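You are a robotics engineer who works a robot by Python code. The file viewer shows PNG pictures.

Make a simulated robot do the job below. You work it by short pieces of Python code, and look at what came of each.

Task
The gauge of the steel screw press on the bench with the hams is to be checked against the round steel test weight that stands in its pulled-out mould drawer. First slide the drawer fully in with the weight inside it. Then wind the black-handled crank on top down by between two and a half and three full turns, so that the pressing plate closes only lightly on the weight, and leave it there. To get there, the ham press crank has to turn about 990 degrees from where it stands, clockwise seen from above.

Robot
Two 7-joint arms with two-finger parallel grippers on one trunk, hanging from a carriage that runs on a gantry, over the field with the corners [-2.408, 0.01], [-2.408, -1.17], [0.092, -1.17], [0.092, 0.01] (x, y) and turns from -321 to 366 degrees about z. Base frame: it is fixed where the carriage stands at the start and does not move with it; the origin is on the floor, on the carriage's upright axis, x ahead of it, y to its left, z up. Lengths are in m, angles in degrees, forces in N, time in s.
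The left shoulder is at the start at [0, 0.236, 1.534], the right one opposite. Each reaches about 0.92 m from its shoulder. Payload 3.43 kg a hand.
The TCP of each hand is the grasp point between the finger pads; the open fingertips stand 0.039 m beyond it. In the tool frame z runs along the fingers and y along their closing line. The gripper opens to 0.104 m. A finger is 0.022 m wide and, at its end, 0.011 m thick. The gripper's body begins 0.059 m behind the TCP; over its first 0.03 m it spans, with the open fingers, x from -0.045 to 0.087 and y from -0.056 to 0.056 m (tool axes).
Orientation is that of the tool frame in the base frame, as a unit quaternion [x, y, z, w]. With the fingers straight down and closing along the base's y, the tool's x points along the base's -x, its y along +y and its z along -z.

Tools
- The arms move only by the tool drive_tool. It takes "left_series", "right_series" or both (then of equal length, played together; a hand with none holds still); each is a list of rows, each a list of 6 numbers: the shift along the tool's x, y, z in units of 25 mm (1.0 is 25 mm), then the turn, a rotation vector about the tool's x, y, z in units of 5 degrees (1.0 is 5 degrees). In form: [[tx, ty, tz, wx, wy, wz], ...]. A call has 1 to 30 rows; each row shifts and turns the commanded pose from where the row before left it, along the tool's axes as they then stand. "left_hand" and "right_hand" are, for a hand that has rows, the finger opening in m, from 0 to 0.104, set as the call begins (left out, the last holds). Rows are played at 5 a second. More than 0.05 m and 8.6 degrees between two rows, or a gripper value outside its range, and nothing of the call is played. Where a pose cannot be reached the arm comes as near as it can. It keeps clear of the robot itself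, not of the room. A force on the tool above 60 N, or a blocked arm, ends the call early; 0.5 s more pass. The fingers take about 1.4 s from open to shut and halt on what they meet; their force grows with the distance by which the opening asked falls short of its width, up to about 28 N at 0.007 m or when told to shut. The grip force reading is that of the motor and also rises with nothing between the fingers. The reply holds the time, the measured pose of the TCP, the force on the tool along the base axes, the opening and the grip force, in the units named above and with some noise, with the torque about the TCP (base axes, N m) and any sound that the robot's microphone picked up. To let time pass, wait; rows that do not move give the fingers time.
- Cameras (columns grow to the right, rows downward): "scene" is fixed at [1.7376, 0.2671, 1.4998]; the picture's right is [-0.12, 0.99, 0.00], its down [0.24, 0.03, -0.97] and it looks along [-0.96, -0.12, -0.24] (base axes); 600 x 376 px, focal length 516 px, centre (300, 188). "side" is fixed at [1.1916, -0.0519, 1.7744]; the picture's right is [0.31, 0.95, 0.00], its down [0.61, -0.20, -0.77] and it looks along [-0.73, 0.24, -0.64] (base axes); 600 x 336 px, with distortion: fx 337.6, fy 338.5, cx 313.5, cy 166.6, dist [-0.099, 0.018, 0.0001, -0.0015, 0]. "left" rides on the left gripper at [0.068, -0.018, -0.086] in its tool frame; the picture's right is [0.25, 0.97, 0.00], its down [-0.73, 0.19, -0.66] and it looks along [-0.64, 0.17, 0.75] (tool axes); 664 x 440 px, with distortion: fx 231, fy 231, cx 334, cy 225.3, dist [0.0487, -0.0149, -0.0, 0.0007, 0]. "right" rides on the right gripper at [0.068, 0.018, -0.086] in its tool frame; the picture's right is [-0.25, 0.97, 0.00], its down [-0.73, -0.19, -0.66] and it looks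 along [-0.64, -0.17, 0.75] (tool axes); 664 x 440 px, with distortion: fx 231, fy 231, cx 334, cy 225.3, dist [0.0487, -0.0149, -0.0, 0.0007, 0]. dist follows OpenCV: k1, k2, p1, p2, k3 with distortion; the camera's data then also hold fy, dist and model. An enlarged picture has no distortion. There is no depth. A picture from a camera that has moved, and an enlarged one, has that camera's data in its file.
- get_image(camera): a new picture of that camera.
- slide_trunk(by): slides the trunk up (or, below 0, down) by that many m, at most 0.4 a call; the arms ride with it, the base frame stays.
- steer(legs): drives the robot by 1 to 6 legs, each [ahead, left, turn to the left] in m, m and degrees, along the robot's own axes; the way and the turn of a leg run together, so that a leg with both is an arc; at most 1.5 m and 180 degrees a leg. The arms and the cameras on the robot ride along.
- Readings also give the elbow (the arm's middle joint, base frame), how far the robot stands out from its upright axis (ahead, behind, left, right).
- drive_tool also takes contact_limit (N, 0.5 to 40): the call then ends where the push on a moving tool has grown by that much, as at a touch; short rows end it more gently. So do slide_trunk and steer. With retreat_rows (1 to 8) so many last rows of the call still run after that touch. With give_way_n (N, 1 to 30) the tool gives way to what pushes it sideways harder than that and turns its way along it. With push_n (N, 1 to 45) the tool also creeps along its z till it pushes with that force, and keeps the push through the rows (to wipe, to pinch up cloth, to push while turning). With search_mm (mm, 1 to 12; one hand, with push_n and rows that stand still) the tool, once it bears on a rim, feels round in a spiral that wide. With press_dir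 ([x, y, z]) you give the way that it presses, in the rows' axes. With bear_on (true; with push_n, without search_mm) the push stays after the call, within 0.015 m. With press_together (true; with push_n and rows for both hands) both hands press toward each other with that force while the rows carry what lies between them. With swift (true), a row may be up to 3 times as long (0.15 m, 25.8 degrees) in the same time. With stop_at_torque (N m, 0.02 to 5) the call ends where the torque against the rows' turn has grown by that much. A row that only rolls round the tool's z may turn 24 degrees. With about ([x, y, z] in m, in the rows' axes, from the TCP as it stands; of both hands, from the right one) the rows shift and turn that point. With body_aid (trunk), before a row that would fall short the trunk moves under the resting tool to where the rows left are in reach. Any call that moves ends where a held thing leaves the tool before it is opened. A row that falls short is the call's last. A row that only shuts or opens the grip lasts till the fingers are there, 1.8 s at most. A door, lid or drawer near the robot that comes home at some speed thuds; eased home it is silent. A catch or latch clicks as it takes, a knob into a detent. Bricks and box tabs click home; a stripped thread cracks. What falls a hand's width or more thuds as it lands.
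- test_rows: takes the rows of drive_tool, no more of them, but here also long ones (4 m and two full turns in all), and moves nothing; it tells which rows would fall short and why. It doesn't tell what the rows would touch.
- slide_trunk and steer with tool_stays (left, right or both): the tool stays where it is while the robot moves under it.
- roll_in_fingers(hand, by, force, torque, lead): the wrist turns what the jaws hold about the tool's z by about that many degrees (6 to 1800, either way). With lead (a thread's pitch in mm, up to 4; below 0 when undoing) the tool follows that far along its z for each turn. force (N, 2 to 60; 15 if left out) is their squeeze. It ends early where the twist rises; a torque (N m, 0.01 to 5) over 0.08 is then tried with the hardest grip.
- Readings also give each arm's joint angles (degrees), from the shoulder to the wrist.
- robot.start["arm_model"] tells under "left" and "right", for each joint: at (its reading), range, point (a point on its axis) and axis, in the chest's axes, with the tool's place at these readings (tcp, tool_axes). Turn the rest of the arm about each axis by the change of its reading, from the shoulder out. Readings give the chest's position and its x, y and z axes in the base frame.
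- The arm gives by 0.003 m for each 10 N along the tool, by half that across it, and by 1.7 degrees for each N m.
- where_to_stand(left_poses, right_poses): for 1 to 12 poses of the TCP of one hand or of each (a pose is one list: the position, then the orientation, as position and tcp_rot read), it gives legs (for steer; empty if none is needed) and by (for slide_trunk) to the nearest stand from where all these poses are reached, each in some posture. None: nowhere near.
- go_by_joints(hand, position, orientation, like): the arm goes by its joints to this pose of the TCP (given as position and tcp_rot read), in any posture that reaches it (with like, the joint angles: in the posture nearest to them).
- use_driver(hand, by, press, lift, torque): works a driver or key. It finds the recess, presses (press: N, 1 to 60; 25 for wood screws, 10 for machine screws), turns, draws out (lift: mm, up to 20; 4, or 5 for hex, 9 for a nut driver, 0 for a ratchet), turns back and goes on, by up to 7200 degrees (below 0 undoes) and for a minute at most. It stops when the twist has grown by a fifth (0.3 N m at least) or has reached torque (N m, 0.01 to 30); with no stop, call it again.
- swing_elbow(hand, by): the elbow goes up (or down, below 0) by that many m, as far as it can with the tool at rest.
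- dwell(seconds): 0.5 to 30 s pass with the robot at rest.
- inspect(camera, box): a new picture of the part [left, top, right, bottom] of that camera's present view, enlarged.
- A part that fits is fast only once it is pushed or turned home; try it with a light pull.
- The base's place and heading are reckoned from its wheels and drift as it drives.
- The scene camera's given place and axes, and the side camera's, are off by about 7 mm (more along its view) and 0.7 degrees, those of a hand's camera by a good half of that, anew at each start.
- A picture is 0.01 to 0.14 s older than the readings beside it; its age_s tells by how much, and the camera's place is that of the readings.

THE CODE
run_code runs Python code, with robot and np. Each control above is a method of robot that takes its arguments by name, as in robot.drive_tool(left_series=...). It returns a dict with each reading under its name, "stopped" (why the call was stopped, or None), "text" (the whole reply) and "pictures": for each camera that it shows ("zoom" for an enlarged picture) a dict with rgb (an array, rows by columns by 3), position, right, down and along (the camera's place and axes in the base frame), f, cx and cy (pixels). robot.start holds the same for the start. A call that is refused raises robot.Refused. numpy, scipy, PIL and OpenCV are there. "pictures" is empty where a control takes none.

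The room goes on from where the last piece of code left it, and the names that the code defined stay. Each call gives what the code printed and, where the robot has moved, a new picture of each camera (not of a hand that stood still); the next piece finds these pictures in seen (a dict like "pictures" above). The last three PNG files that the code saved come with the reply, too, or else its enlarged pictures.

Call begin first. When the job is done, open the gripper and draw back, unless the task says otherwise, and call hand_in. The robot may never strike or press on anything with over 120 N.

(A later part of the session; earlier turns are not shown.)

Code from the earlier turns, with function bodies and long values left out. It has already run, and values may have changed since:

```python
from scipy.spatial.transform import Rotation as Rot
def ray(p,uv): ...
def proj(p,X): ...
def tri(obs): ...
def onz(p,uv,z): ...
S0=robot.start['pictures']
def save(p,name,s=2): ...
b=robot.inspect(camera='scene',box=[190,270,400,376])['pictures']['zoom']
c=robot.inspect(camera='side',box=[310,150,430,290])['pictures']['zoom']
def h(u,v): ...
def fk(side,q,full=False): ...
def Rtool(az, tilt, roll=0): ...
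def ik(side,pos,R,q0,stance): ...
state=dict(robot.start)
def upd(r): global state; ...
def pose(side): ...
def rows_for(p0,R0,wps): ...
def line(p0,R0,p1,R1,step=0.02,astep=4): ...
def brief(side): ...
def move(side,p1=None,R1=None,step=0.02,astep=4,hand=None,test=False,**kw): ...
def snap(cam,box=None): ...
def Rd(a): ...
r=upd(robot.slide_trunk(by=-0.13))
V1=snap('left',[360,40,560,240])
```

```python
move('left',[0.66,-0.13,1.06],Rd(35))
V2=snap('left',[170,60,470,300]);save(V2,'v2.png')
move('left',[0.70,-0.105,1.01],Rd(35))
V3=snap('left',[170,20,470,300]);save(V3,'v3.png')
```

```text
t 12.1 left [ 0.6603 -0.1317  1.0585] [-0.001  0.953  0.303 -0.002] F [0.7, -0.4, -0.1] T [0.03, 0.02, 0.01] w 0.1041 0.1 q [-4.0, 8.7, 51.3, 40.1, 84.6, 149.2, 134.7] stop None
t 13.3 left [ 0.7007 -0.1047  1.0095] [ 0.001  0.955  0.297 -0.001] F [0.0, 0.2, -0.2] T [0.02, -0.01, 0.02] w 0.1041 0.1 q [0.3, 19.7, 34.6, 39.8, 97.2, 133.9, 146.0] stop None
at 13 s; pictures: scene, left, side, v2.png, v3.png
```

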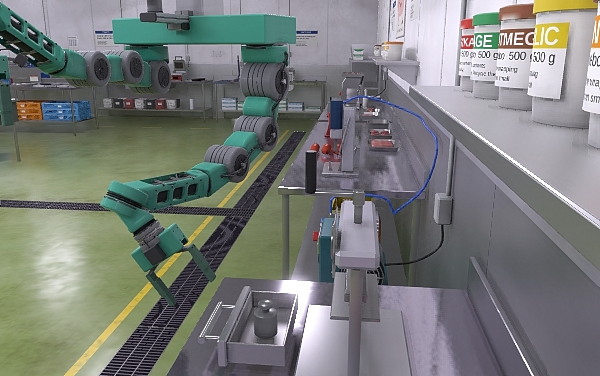

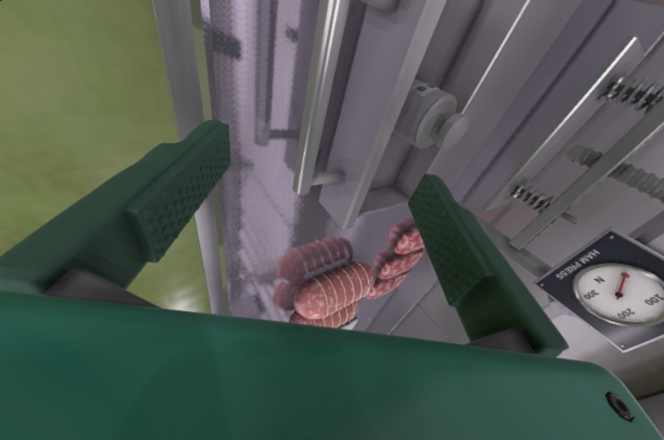

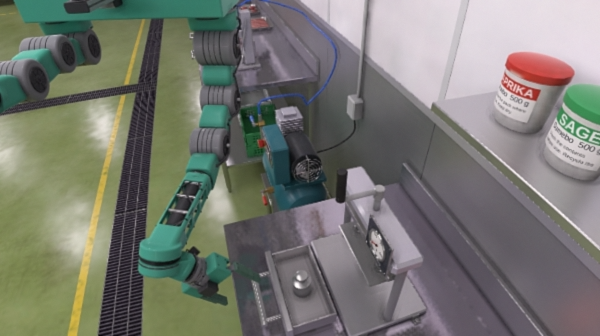

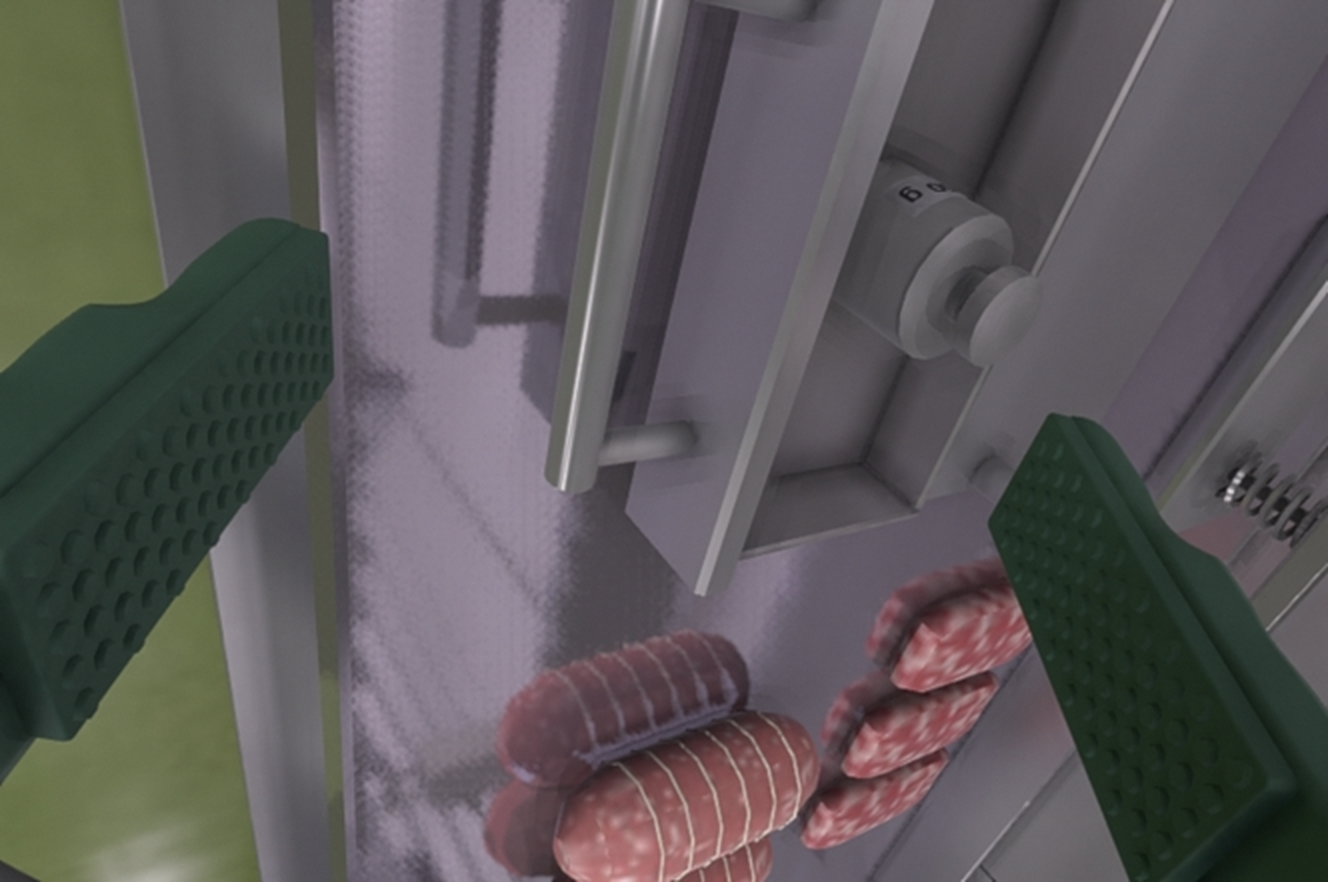

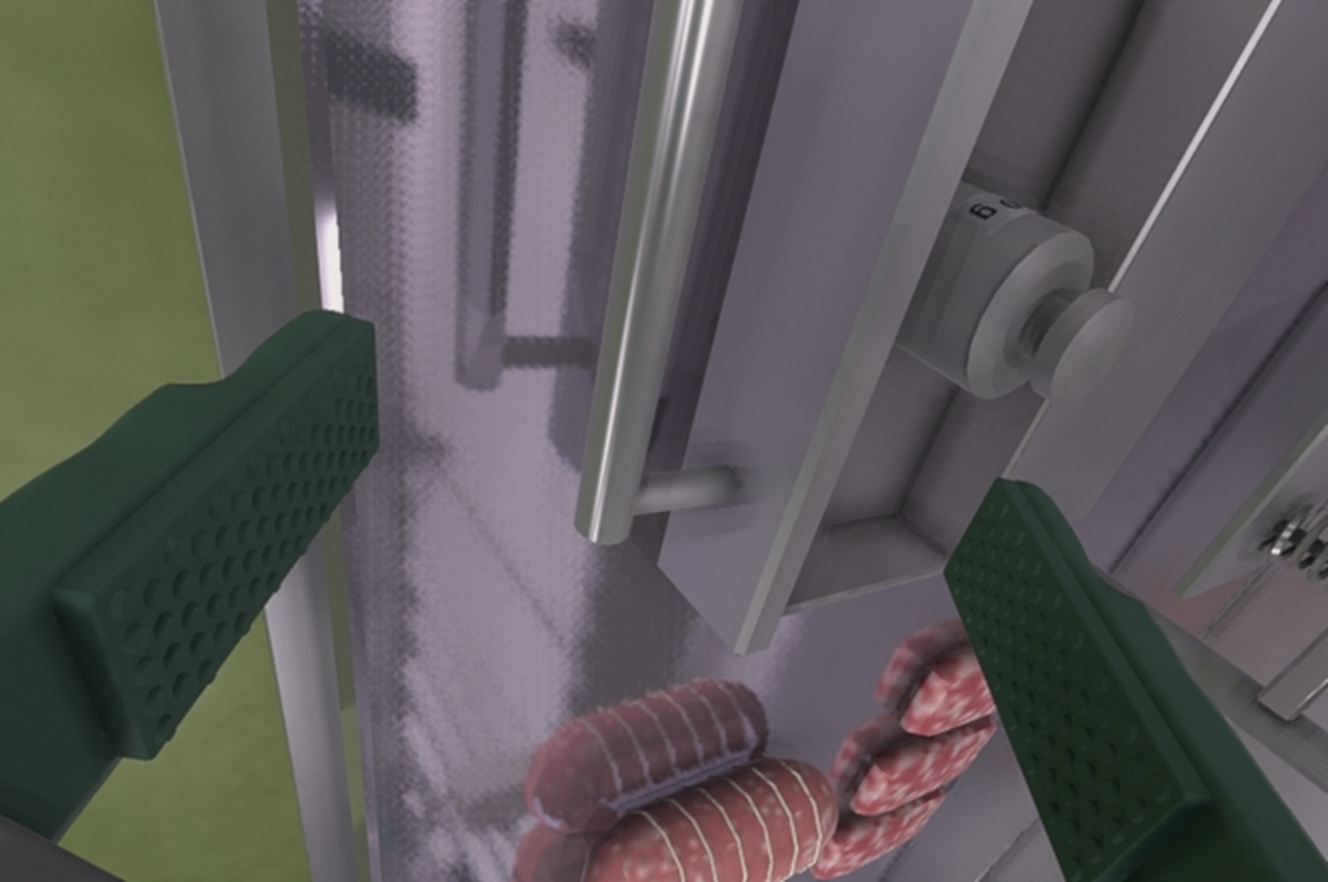

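```python
def rawcam(p):
    q=dict(S0['left']);
    for k in('position','right','down','along'): q[k]=p[k]
    return q
print('weight top',*tri([(V1,h(975,838)),(V2,h(1003,320)),(V3,h(1090,347))]))
print('bar +x end',*tri([(rawcam(V1),(409,252)),(V2,h(571,478)),(V3,h(602,528))]))
print('bar +x end w scene',*tri([(b,h(66,548)),(V2,h(571,478)),(V3,h(602,528))]))
print('bar -x end',*tri([(V1,h(493,545)),(b,h(175,340)),(c,h(47,585))]))
print('post +x at panel',*tri([(V2,h(688,438)),(V3,h(728,485))]))
print('panel +x top front',*tri([(V2,h(697,593)),(V3,h(738,652)),(b,h(160,553))]))
def plane(p,uv1,uv2):
    o,d1=ray(p,uv1);_,d2=ray(p,uv2);n=np.cross(d1,d2);n/=np.linalg.norm(n);return n,n@o
def line_x(pl,xs):
    out=[]
    for x in xs:
        A=np.array([n[1:] for n,_ in pl]);B=np.array([d-n[0]*x for n,d in pl])
        out.append([x,*np.linalg.lstsq(A,B,rcond=None)[0]])
    return np.array(out)
for V,u1,u2 in [(V1,(493,545),(455,880)),(V2,(650,0),(571,478)),(V3,(697,0),(602,528))]:
    print([onz(V,h(*u),0.925) for u in (u1,u2)])
Ssc=snap('scene',[130,230,310,376]);save(Ssc,'s.png')
for s in(-1,1):
    p,R=pose('left');print(proj(Ssc,p+R@[0,s*0.057,0.039])*2)
```

```text
weight top [0.6866 0.0853 0.953 ] [0.0028 0.0027 0.0021]
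bar +x end [ 0.7777 -0.0431  0.8923] [0.0039 0.002  0.0019]
bar +x end w scene [ 0.7636 -0.0589  0.9083] [0.006  0.0029 0.0031]
bar -x end [ 0.6106 -0.0535  0.9074] [0.0107 0.013  0.0106]
post +x at panel [ 0.7521 -0.0093  0.9091] [0. 0.]
panel +x top front [ 0.8073 -0.0096  0.9361] [0.0023 0.0035 0.0058]
[array([ 0.5922, -0.0527,  0.925 ]), array([ 0.7175, -0.0517,  0.925 ])]
[array([ 0.6197, -0.0691,  0.925 ]), array([ 0.7495, -0.0671,  0.925 ])]
[array([ 0.6338, -0.0686,  0.925 ]), array([ 0.7497, -0.0672,  0.925 ])]
[402.5237 403.4662]
[603.3372 279.7337]
at 13 s; pictures: s.png
```

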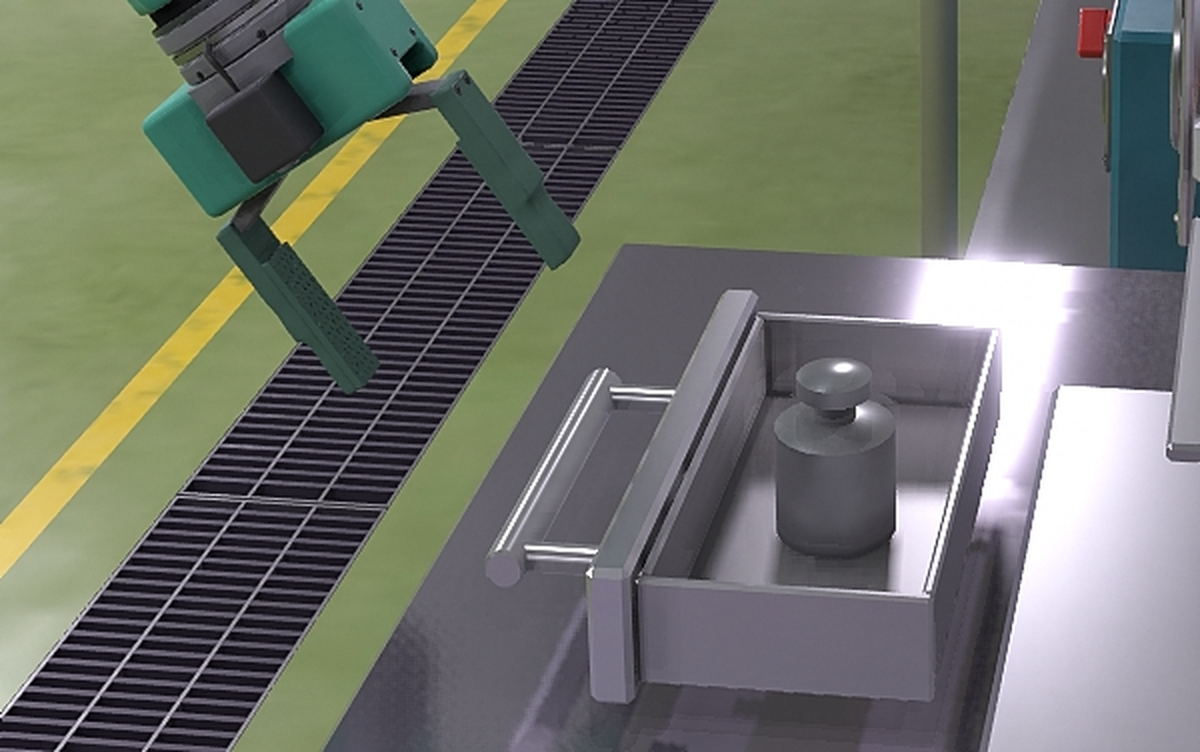

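```python
def hold(side,n=3,hand=None,**kw):
    args={side+'_series':[[0]*6]*n};args.update(kw)
    if hand is not None: args[side+'_hand']=hand
    r=upd(robot.drive_tool(**args));brief(side);return r
def onx(p,uv,x):
    o,d=ray(p,uv);return o+d*(x-o[0])/d[0]
off=np.array([41,26.5])
for x in (0.68,0.69,0.70):
    print([onx(Ssc,h(*(np.array(u)+off)),x+dx) for u,dx in (((505,568),0.085),((603,383),-0.085))])
bar=np.array([0.69,-0.042,0.905])
R=Rd(40)
move('left',bar-R[:,2]*0.085,R,hand=0.034,step=0.01)
hold('left',4)
Ssc=snap('scene',[150,260,310,376]);save(Ssc,'s.png')
V4=snap('left');save(V4,'v4.png')
p,R=pose('left');print(proj(Ssc,p+R@[0,0,0.039])*2,Ssc['f'])
```

```text
[array([ 0.765 , -0.0472,  0.8949]), array([ 0.595 , -0.049 ,  0.8928])]
[array([ 0.775 , -0.044 ,  0.9011]), array([ 0.605 , -0.0462,  0.8981])]
[array([ 0.785 , -0.0408,  0.9073]), array([ 0.615 , -0.0434,  0.9034])]
t 15.0 left [ 0.6905 -0.0956  0.9717] [ 0.     0.939  0.344 -0.001] F [0.0, 0.4, -1.1] T [-0.01, 0.0, 0.01] w 0.0335 0.0 q [-0.9, 20.2, 28.9, 39.8, 94.9, 130.4, 151.0] stop None
t 15.9 left [ 0.6906 -0.0956  0.9718] [ 0.     0.939  0.344 -0.001] F [0.7, 0.1, 0.5] T [0.03, -0.01, 0.05] w 0.0335 0.1 q [-0.9, 20.3, 28.9, 39.8, 94.8, 130.4, 151.0] stop None
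[458.4167 317.4095] 1674.3
at 16 s; pictures: scene, left, side, s.png, v4.png
```

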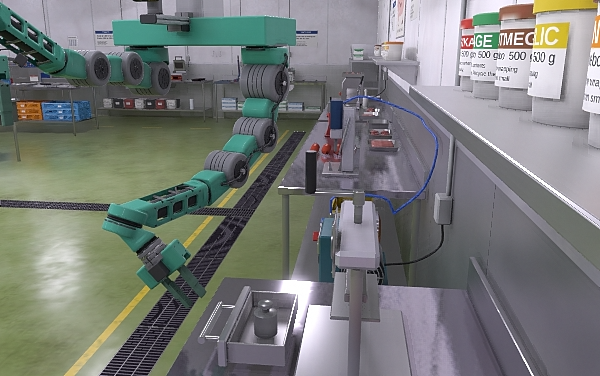

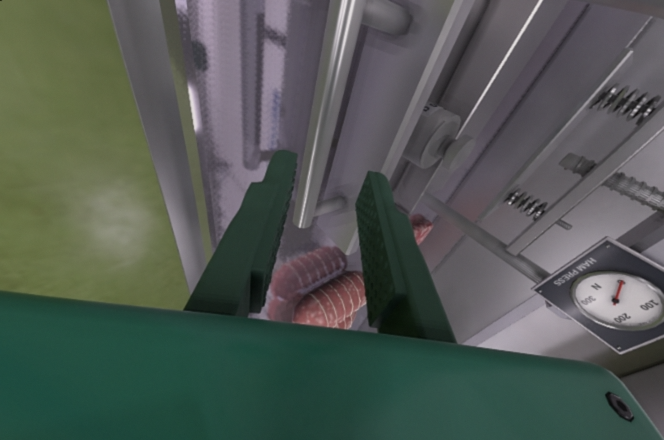

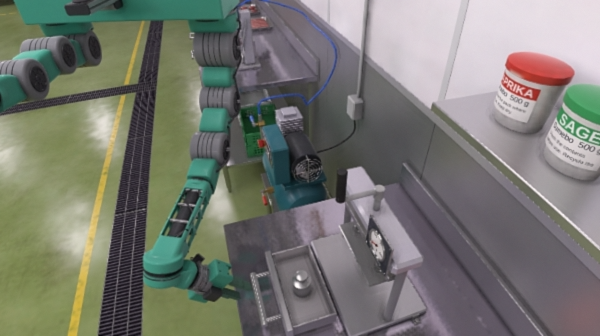

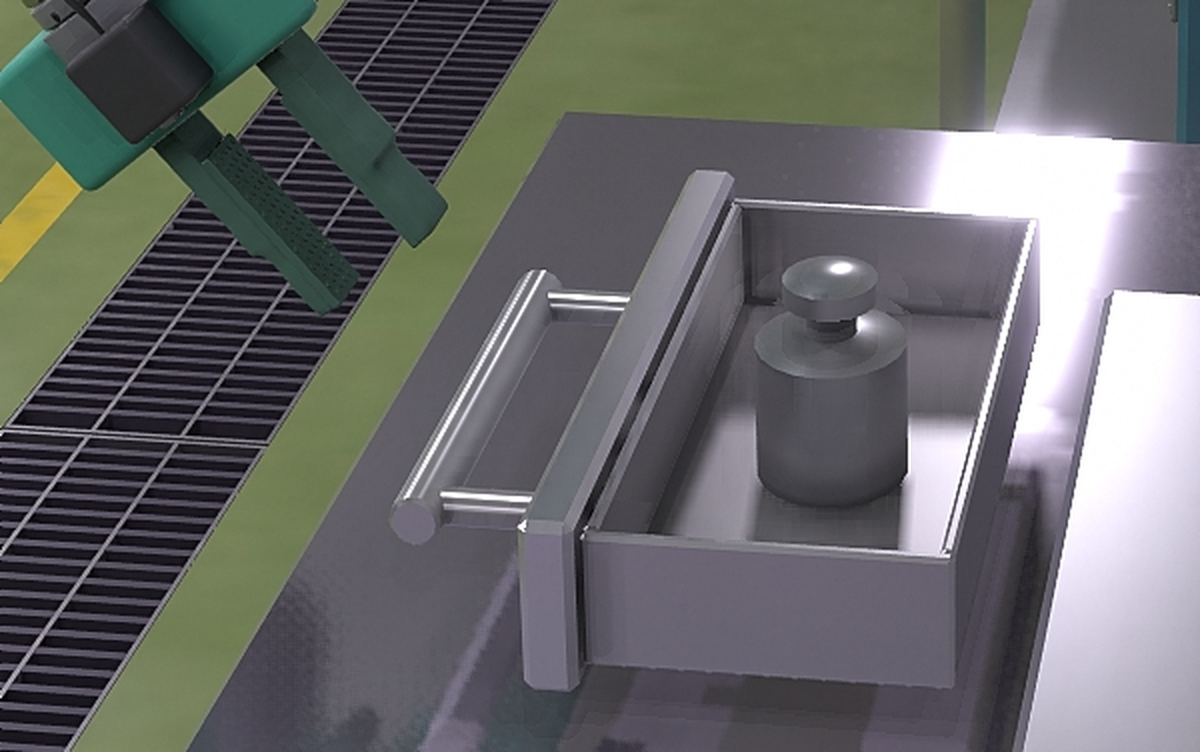

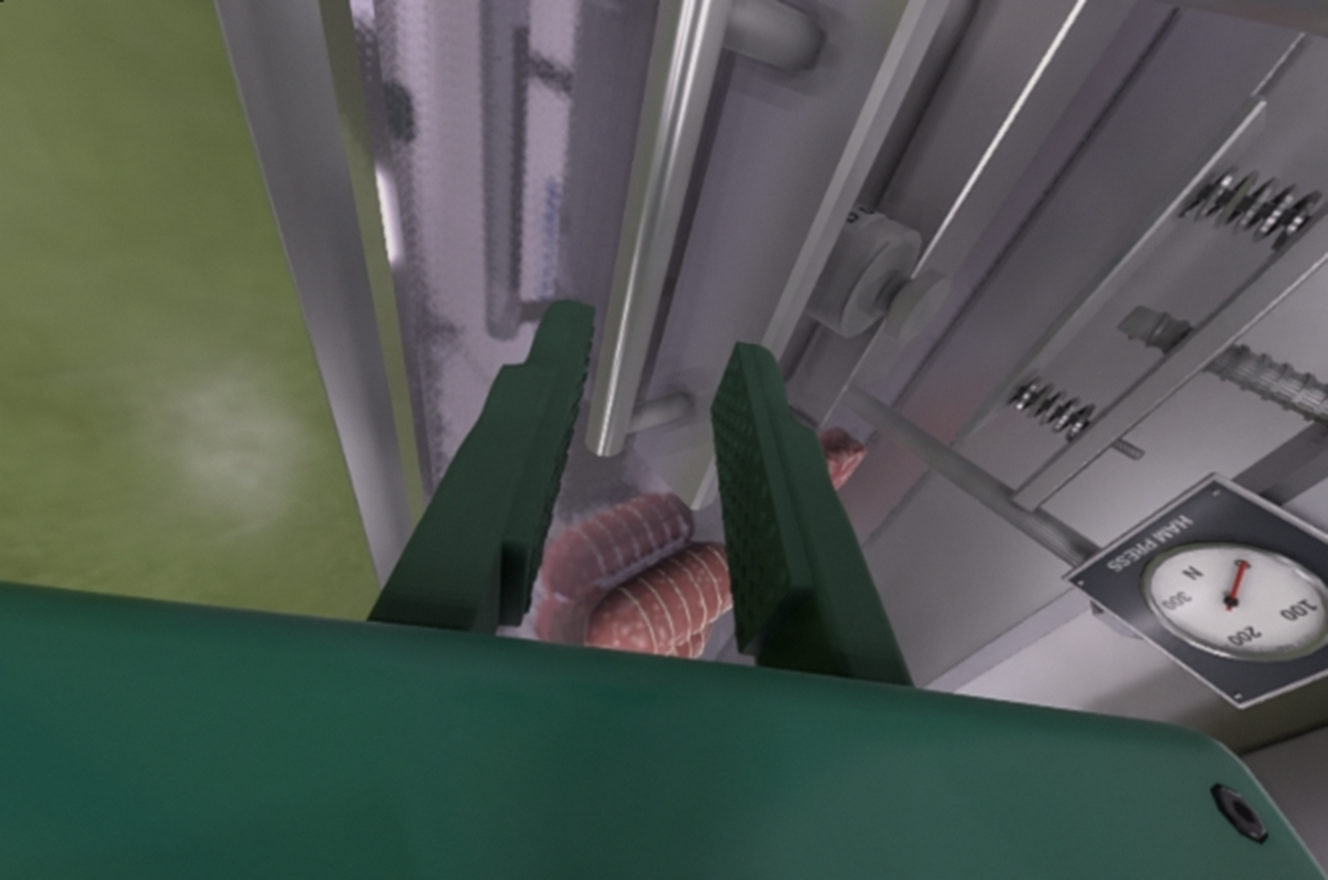

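```python
for z in (0.895,0.90,0.905): print([onz(V4,h(*u),z) for u in ((692,0),(605,447))])
bar=np.array([0.69,-0.0455,0.900])
R=Rd(40)
move('left',bar-R[:,2]*0.045,R,step=0.008)
move('left',bar-R[:,2]*0.016,R,step=0.004,contact_limit=4)
Ssc=snap('scene',[170,270,290,376]);save(Ssc,'s.png')
```

```text
[array([ 0.6139, -0.0486,  0.895 ]), array([ 0.7782, -0.0449,  0.895 ])]
[array([ 0.6143, -0.0531,  0.9   ]), array([ 0.7722, -0.0495,  0.9   ])]
[array([ 0.6146, -0.0575,  0.905 ]), array([ 0.7663, -0.0541,  0.905 ])]
t 17.6 left [ 0.69   -0.0758  0.9326] [0.    0.94  0.341 0.004] F [0.0, -0.4, -0.1] T [0.01, 0.05, 0.01] w 0.0335 0.3 q [1.0, 20.7, 23.7, 40.5, 100.1, 122.6, 157.3] stop None
t 19.7 left [ 0.6891 -0.0554  0.9145] [0.001 0.94  0.341 0.   ] F [-0.7, 0.3, -0.2] T [-0.02, 0.0, 0.02] w 0.0335 0.1 q [3.0, 20.9, 21.4, 40.5, 102.3, 118.6, 159.0] stop None
at 20 s; pictures: scene, left, side, s.png
```

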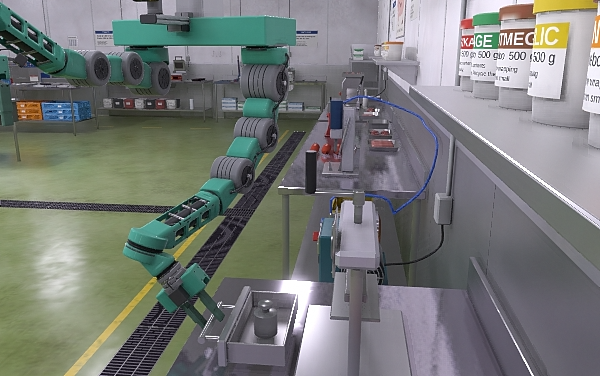

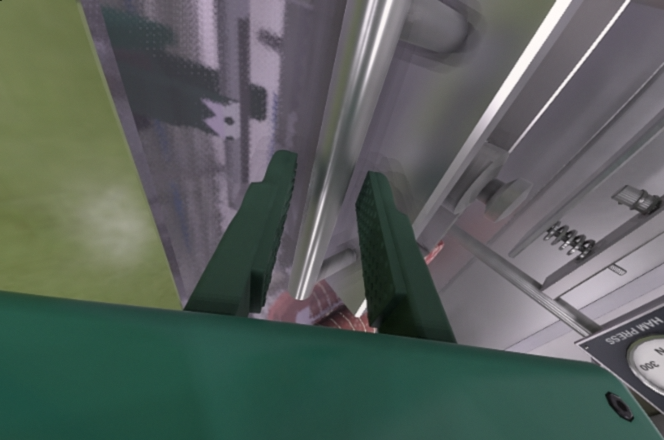

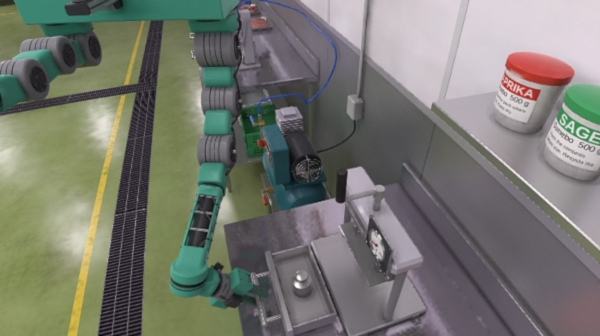

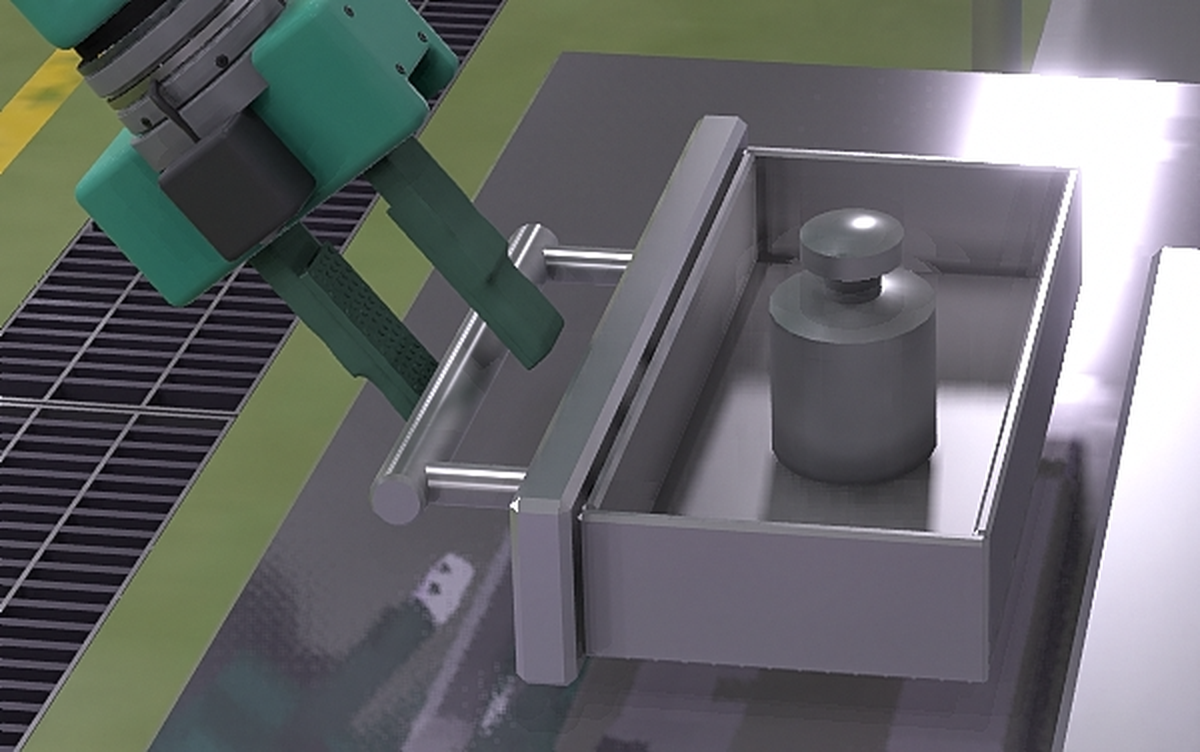

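```python
p,R=pose('left');R=Rd(40)
move('left',p+R[:,2]*0.005,R,step=0.003,contact_limit=4)
hold('left',8,hand=0.0)
pg,Rg=pose('left')
dirn=np.array([-0.01,1,0])
r=move('left',pg+dirn*0.03,Rg,step=0.004,contact_limit=25)
print(r['text'])
```

```text
t 20.7 left [ 0.6894 -0.0521  0.9105] [-0.003  0.939  0.345 -0.002] F [-0.1, 0.1, -0.5] T [-0.01, -0.04, 0.01] w 0.0335 0.0 q [3.2, 22.0, 20.3, 39.4, 102.3, 118.0, 160.1] stop None
t 23.5 left [ 0.6896 -0.0535  0.9103] [-0.001  0.939  0.345 -0.003] F [1.7, -2.2, -0.4] T [-0.01, 0.05, -0.1] w 0.0179 27.7 q [3.2, 22.0, 20.3, 39.4, 102.4, 117.9, 159.9] stop None
t 25.5 left [ 0.6902 -0.0219  0.9089] [-0.001  0.939  0.344 -0.002] F [3.5, -2.8, 0.0] T [-0.05, 0.02, -0.1] w 0.0179 28.2 q [6.2, 18.9, 21.7, 42.2, 102.6, 116.4, 157.8] stop None
t: 25.5
left_position: [0.6902, -0.0219, 0.9089]
left_tcp_rot: [-0.001, 0.939, 0.344, -0.002]
left_wrist_force: [3.5, -2.8, 0.0]
left_ft_torque: [-0.05, 0.02, -0.1]
left_grip_width: 0.0179
left_finger_force: 28.2
left_joint angles: [6.2, 18.9, 21.7, 42.2, 102.6, 116.4, 157.8]
left_elbow: [0.337, -0.0635, 1.1579]
right_position: [0.6462, -0.5519, 1.3813]
right_tcp_rot: [0.189, 0.982, 0.001, -0.001]
right_wrist_force: [0.0, 0.7, 0.4]
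right_ft_torque: [0.02, 0.02, 0.01]
right_grip_width: 0.104
right_finger_force: 0.1
right_joint angles: [-13.1, 103.4, -24.5, 39.0, 106.2, 163.5, 119.2]
right_elbow: [0.3, -0.4955, 1.4511]
left joints allow a turn about the tool's z of: [340.0, -10.0]
trunk travel left (down, up): [-0.419, 0.221]
robot x, y, heading: [0.0671, -0.2296, -21.6]
stands out: [0.719, 0.094, 0.455, 0.321]
chest position: [0.0672, -0.2298, 1.4081]
chest axes: [[0.928, -0.3725, 0.0003], [0.3725, 0.928, -0.0003], [-0.0001, 0.0004, 1.0]]
at 26 s; pictures: scene, left, side
```

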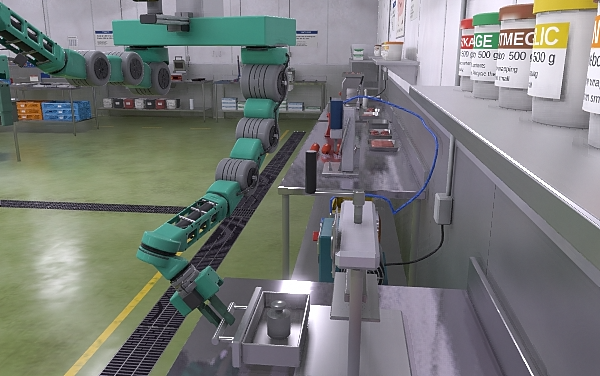

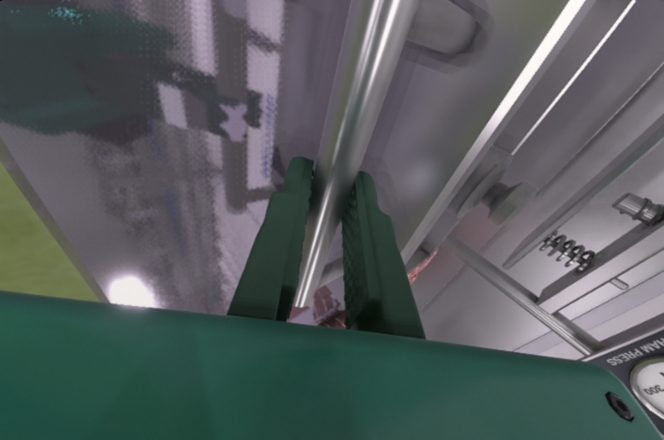

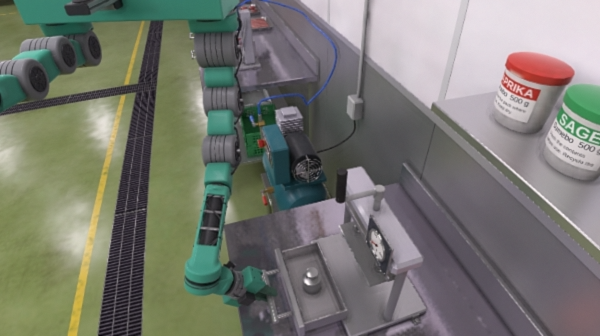

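```python
def rel(side,d,step=0.004,**kw):
    p,R=pose(side);d=np.array(d,float);n=int(np.ceil(np.linalg.norm(d)/step))
    row=[float(x) for x in R.T@d/n/0.025]+[0,0,0]
    for i in range(0,n,30):
        r=upd(robot.drive_tool(**{side+'_series':[row]*min(30,n-i)},**kw));brief(side)
        if r['stopped']: print(r['text']);break
    return r
r=rel('left',[0,0.065,0],contact_limit=15)
if not r['stopped']: r=rel('left',[0,0.065,0],contact_limit=15)
Ssc=snap('scene',[230,250,420,376]);save(Ssc,'s.png')
```

```text
t 29.4 left [0.6901 0.0427 0.9087] [-0.001  0.94   0.342 -0.001] F [1.3, -3.4, 0.3] T [-0.07, 0.07, -0.07] w 0.0179 27.6 q [13.0, 14.6, 23.1, 46.8, 104.1, 111.9, 153.9] stop None
t 33.2 left [0.6889 0.1091 0.9092] [ 0.     0.94   0.342 -0.001] F [1.6, -2.0, -0.2] T [-0.12, -0.06, -0.08] w 0.0179 27.9 q [19.9, 13.0, 23.1, 49.1, 106.2, 106.3, 150.9] stop None
at 33 s; pictures: scene, left, side, s.png
```

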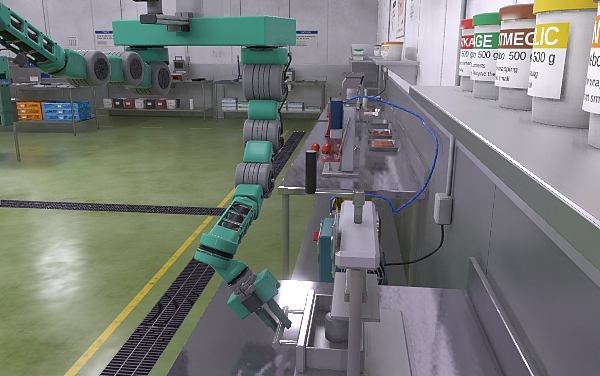

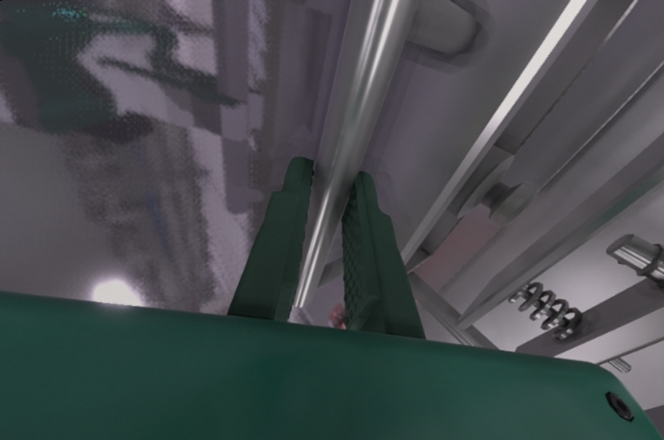

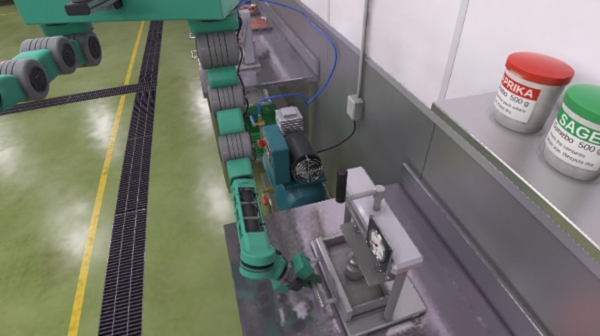

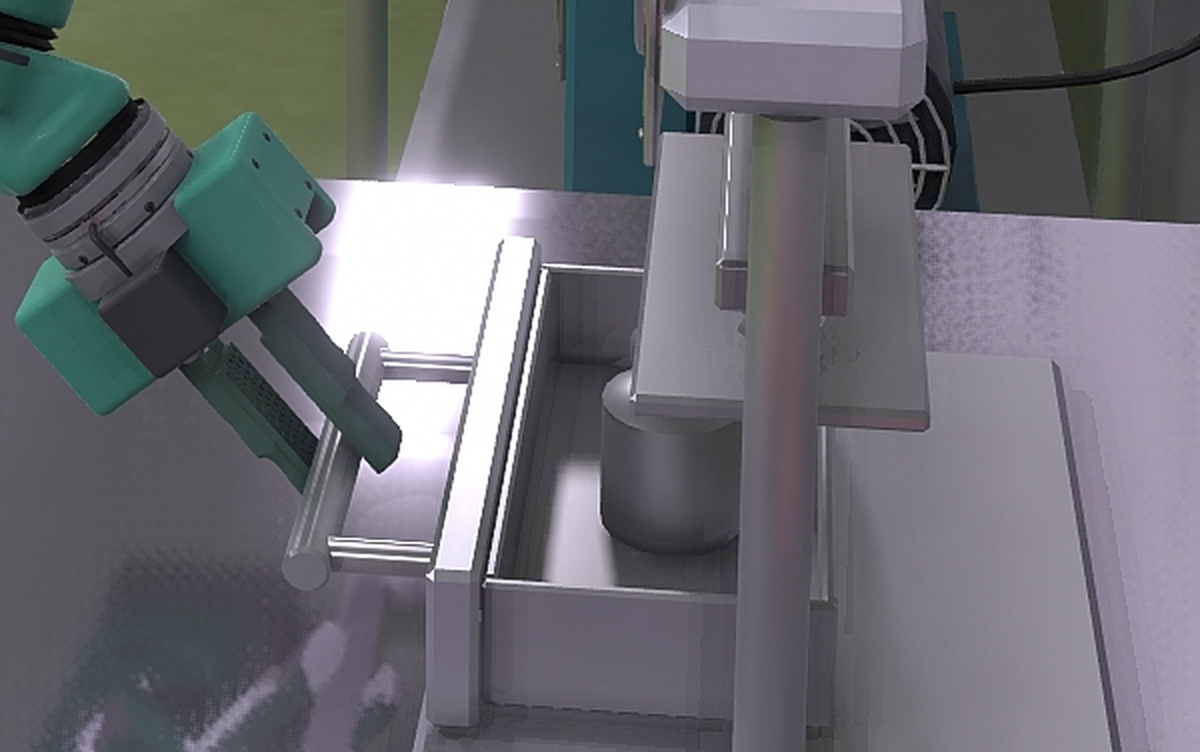

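```python
r=rel('left',[0,0.058,0],step=0.002,contact_limit=8)
hold('left',4)
Ssc=snap('scene',[250,250,420,376]);save(Ssc,'s.png')
```

```text
t 38.5 left [0.6883 0.147  0.9093] [ 0.     0.94   0.342 -0.001] F [3.1, -4.8, -0.3] T [-0.09, -0.04, -0.04] w 0.0179 27.8 q [24.1, 13.1, 22.6, 49.6, 107.8, 102.8, 149.3] stop stopped in row 24 (left hand): the force on the tool changed by as much as was asked; the commanded pose now lies on the row's line, as far along as the tool got
t: 38.5
left_position: [0.6883, 0.147, 0.9093]
left_tcp_rot: [0.0, 0.94, 0.342, -0.001]
left_wrist_force: [3.1, -4.8, -0.3]
left_ft_torque: [-0.09, -0.04, -0.04]
left_grip_width: 0.0179
left_finger_force: 27.8
left_joint angles: [24.1, 13.1, 22.6, 49.6, 107.8, 102.8, 149.3]
left_elbow: [0.3185, -0.007, 1.1441]
right_position: [0.6454, -0.5523, 1.3812]
right_tcp_rot: [0.189, 0.982, 0.0, -0.001]
right_wrist_force: [-0.4, 0.0, -0.6]
right_ft_torque: [0.01, -0.04, 0.0]
right_grip_width: 0.104
right_finger_force: 0.1
right_joint angles: [-13.1, 103.4, -24.5, 39.0, 106.2, 163.5, 119.3]
right_elbow: [0.3, -0.4955, 1.4511]
left joints allow a turn about the tool's z of: [330.0, -20.0]
trunk travel left (down, up): [-0.422, 0.218]
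robot x, y, heading: [0.0672, -0.2295, -21.6]
stands out: [0.719, 0.094, 0.613, 0.321]
chest position: [0.0685, -0.2301, 1.4089]
chest axes: [[0.928, -0.3725, 0.0006], [0.3725, 0.928, -0.0006], [-0.0003, 0.0007, 1.0]]
heard: thud
stopped in row 24 (left hand): the force on the tool changed by as much as was asked; the commanded pose now lies on the row's line, as far along as the tool got
t 39.4 left [0.6883 0.147  0.9093] [ 0.     0.94   0.342 -0.001] F [4.8, -5.3, 0.3] T [-0.07, 0.02, 0.02] w 0.0179 28.0 q [24.1, 13.1, 22.6, 49.7, 107.8, 102.8, 149.2] stop None
at 39 s; pictures: scene, left, side, s.png
```

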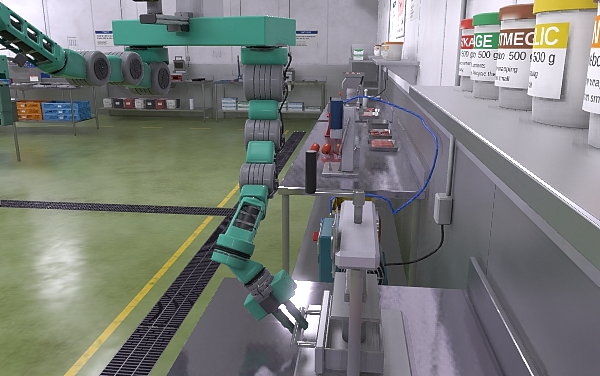

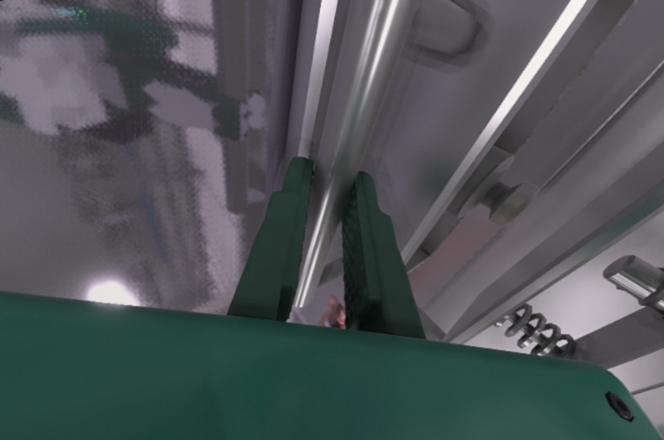

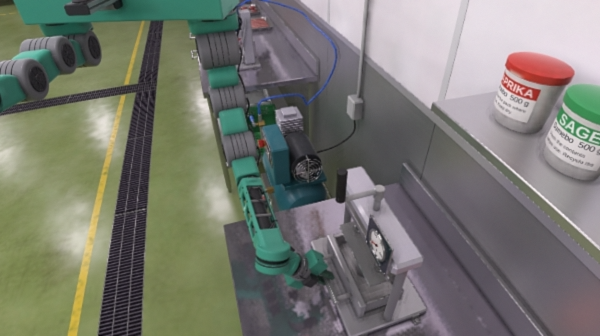

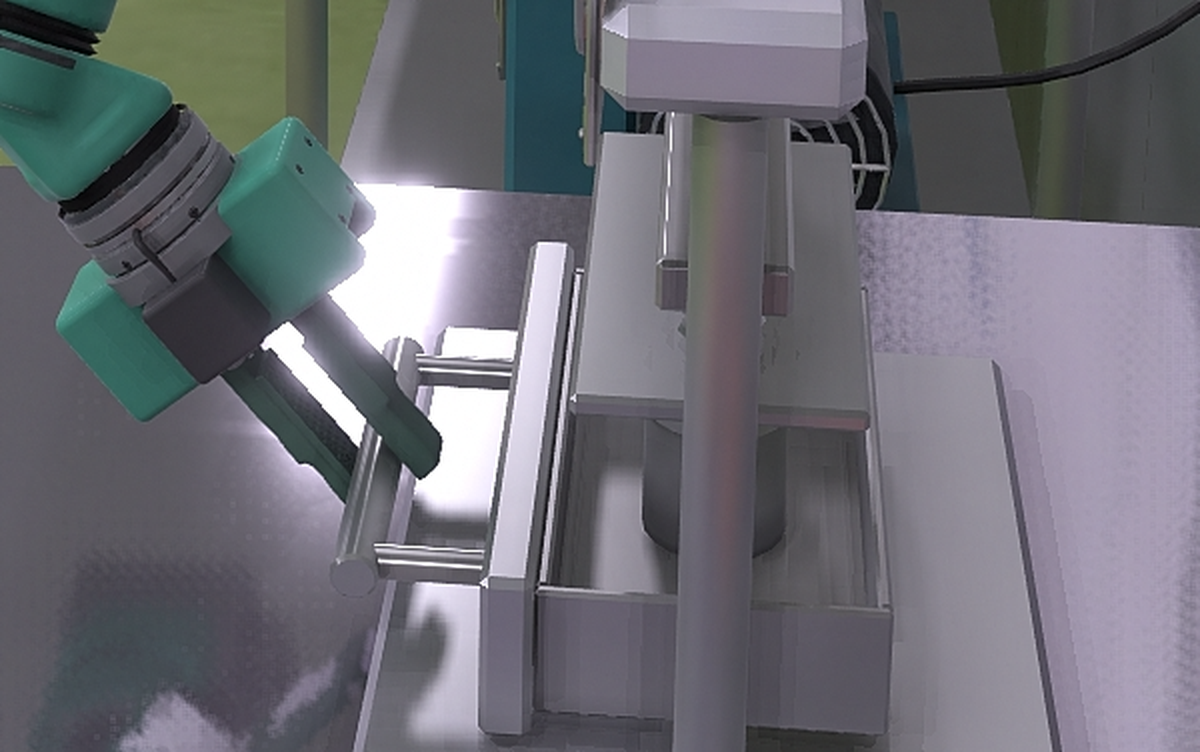

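```python
hold('left',5,hand=0.032)
p,R=pose('left')
r=rel('left',-R[:,2]*0.05,step=0.005,contact_limit=8)
move('left',[0.68,0.03,1.05],Rd(40),step=0.015)
Ssc=snap('scene',[250,250,420,376]);save(Ssc,'s.png')
```

```text
t 42.6 left [0.6883 0.147  0.9092] [ 0.     0.94   0.342 -0.001] F [-0.4, 0.5, -1.1] T [-0.01, 0.01, 0.01] w 0.0318 0.1 q [24.0, 13.3, 22.5, 49.5, 107.8, 102.8, 149.3] stop None
t 45.1 left [0.6874 0.1162 0.9467] [ 0.     0.94   0.342 -0.001] F [0.4, 0.2, -0.1] T [-0.02, -0.01, 0.0] w 0.0318 0.0 q [20.7, 9.8, 27.3, 53.7, 103.7, 111.6, 144.1] stop None
t 47.3 left [0.6808 0.0312 1.0477] [ 0.     0.94   0.342 -0.001] F [0.4, -1.1, 0.0] T [0.01, -0.04, 0.02] w 0.0318 0.1 q [11.4, 5.8, 40.2, 57.3, 87.5, 136.3, 128.1] stop None
at 47 s; pictures: scene, left, side, s.png
```

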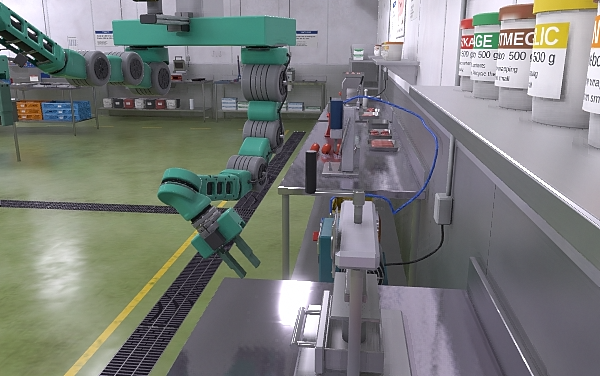

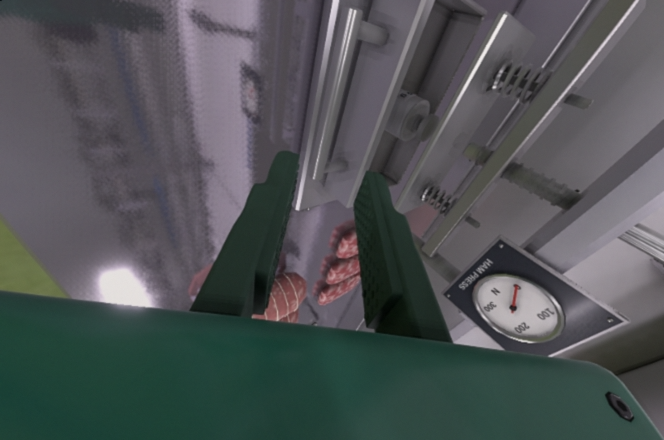

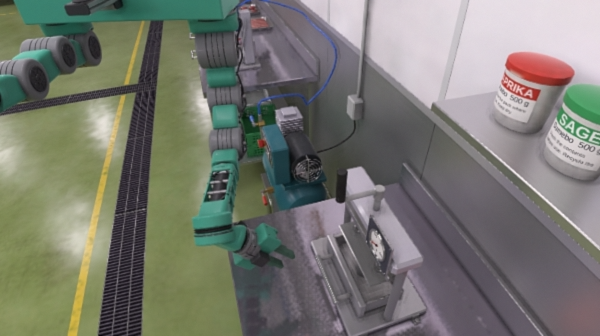

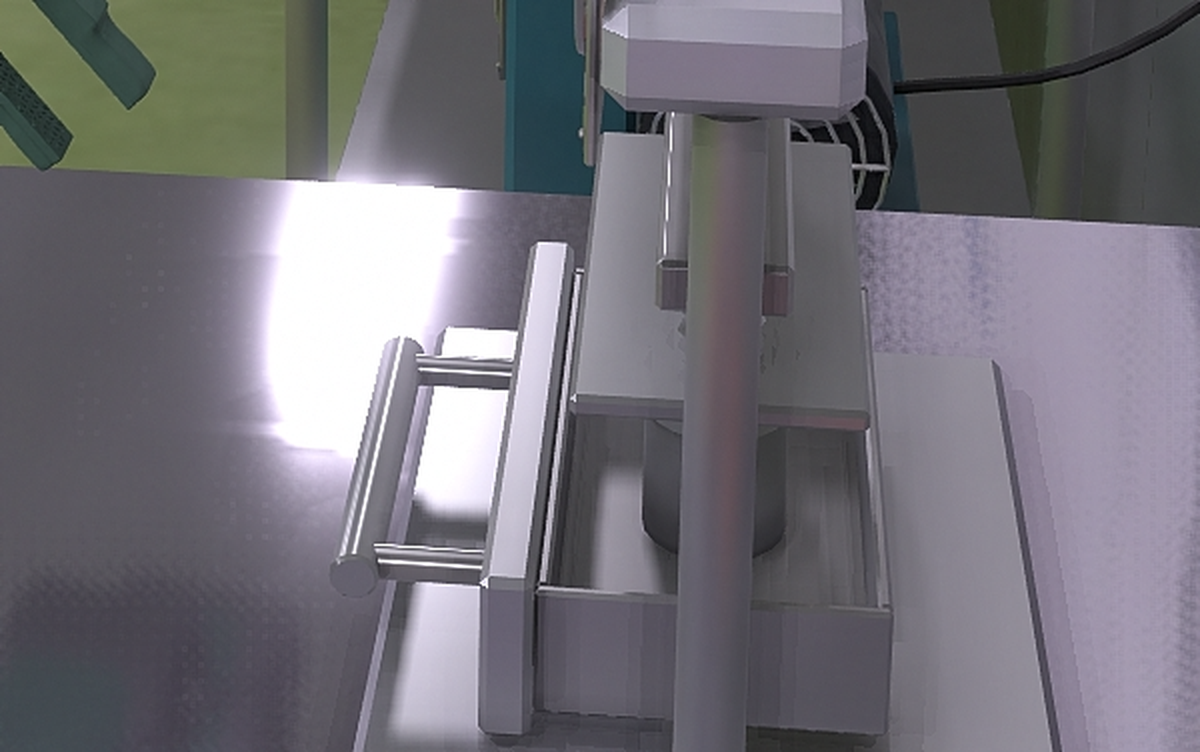

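```python
r=upd(robot.slide_trunk(by=0.09));brief('left')
Rc=Rtool(82,15)
move('left',[0.68,0.02,1.15],Rc,test=True)
move('left',[0.68,0.02,1.15],Rc,hand=0.08,astep=5)
G0=snap('left');save(G0,'g0.png')
```

```text
t 48.9 left [0.6798 0.0298 1.1372] [ 0.     0.94   0.341 -0.003] F [0.6, 0.4, 0.4] T [-0.03, 0.01, 0.01] w 0.0318 0.0 q [11.4, 4.6, 43.3, 54.9, 87.9, 135.8, 128.7] stop None
25 every row is in reach
t 53.3 left [0.6821 0.0188 1.1508] [ 0.597  0.521  0.461 -0.4  ] F [0.5, 0.6, 0.1] T [0.0, -0.01, 0.02] w 0.0799 0.0 q [2.4, 0.0, 54.1, 31.7, 62.4, 124.2, 53.8] stop None
at 53 s; pictures: scene, right, left, side, g0.png
```

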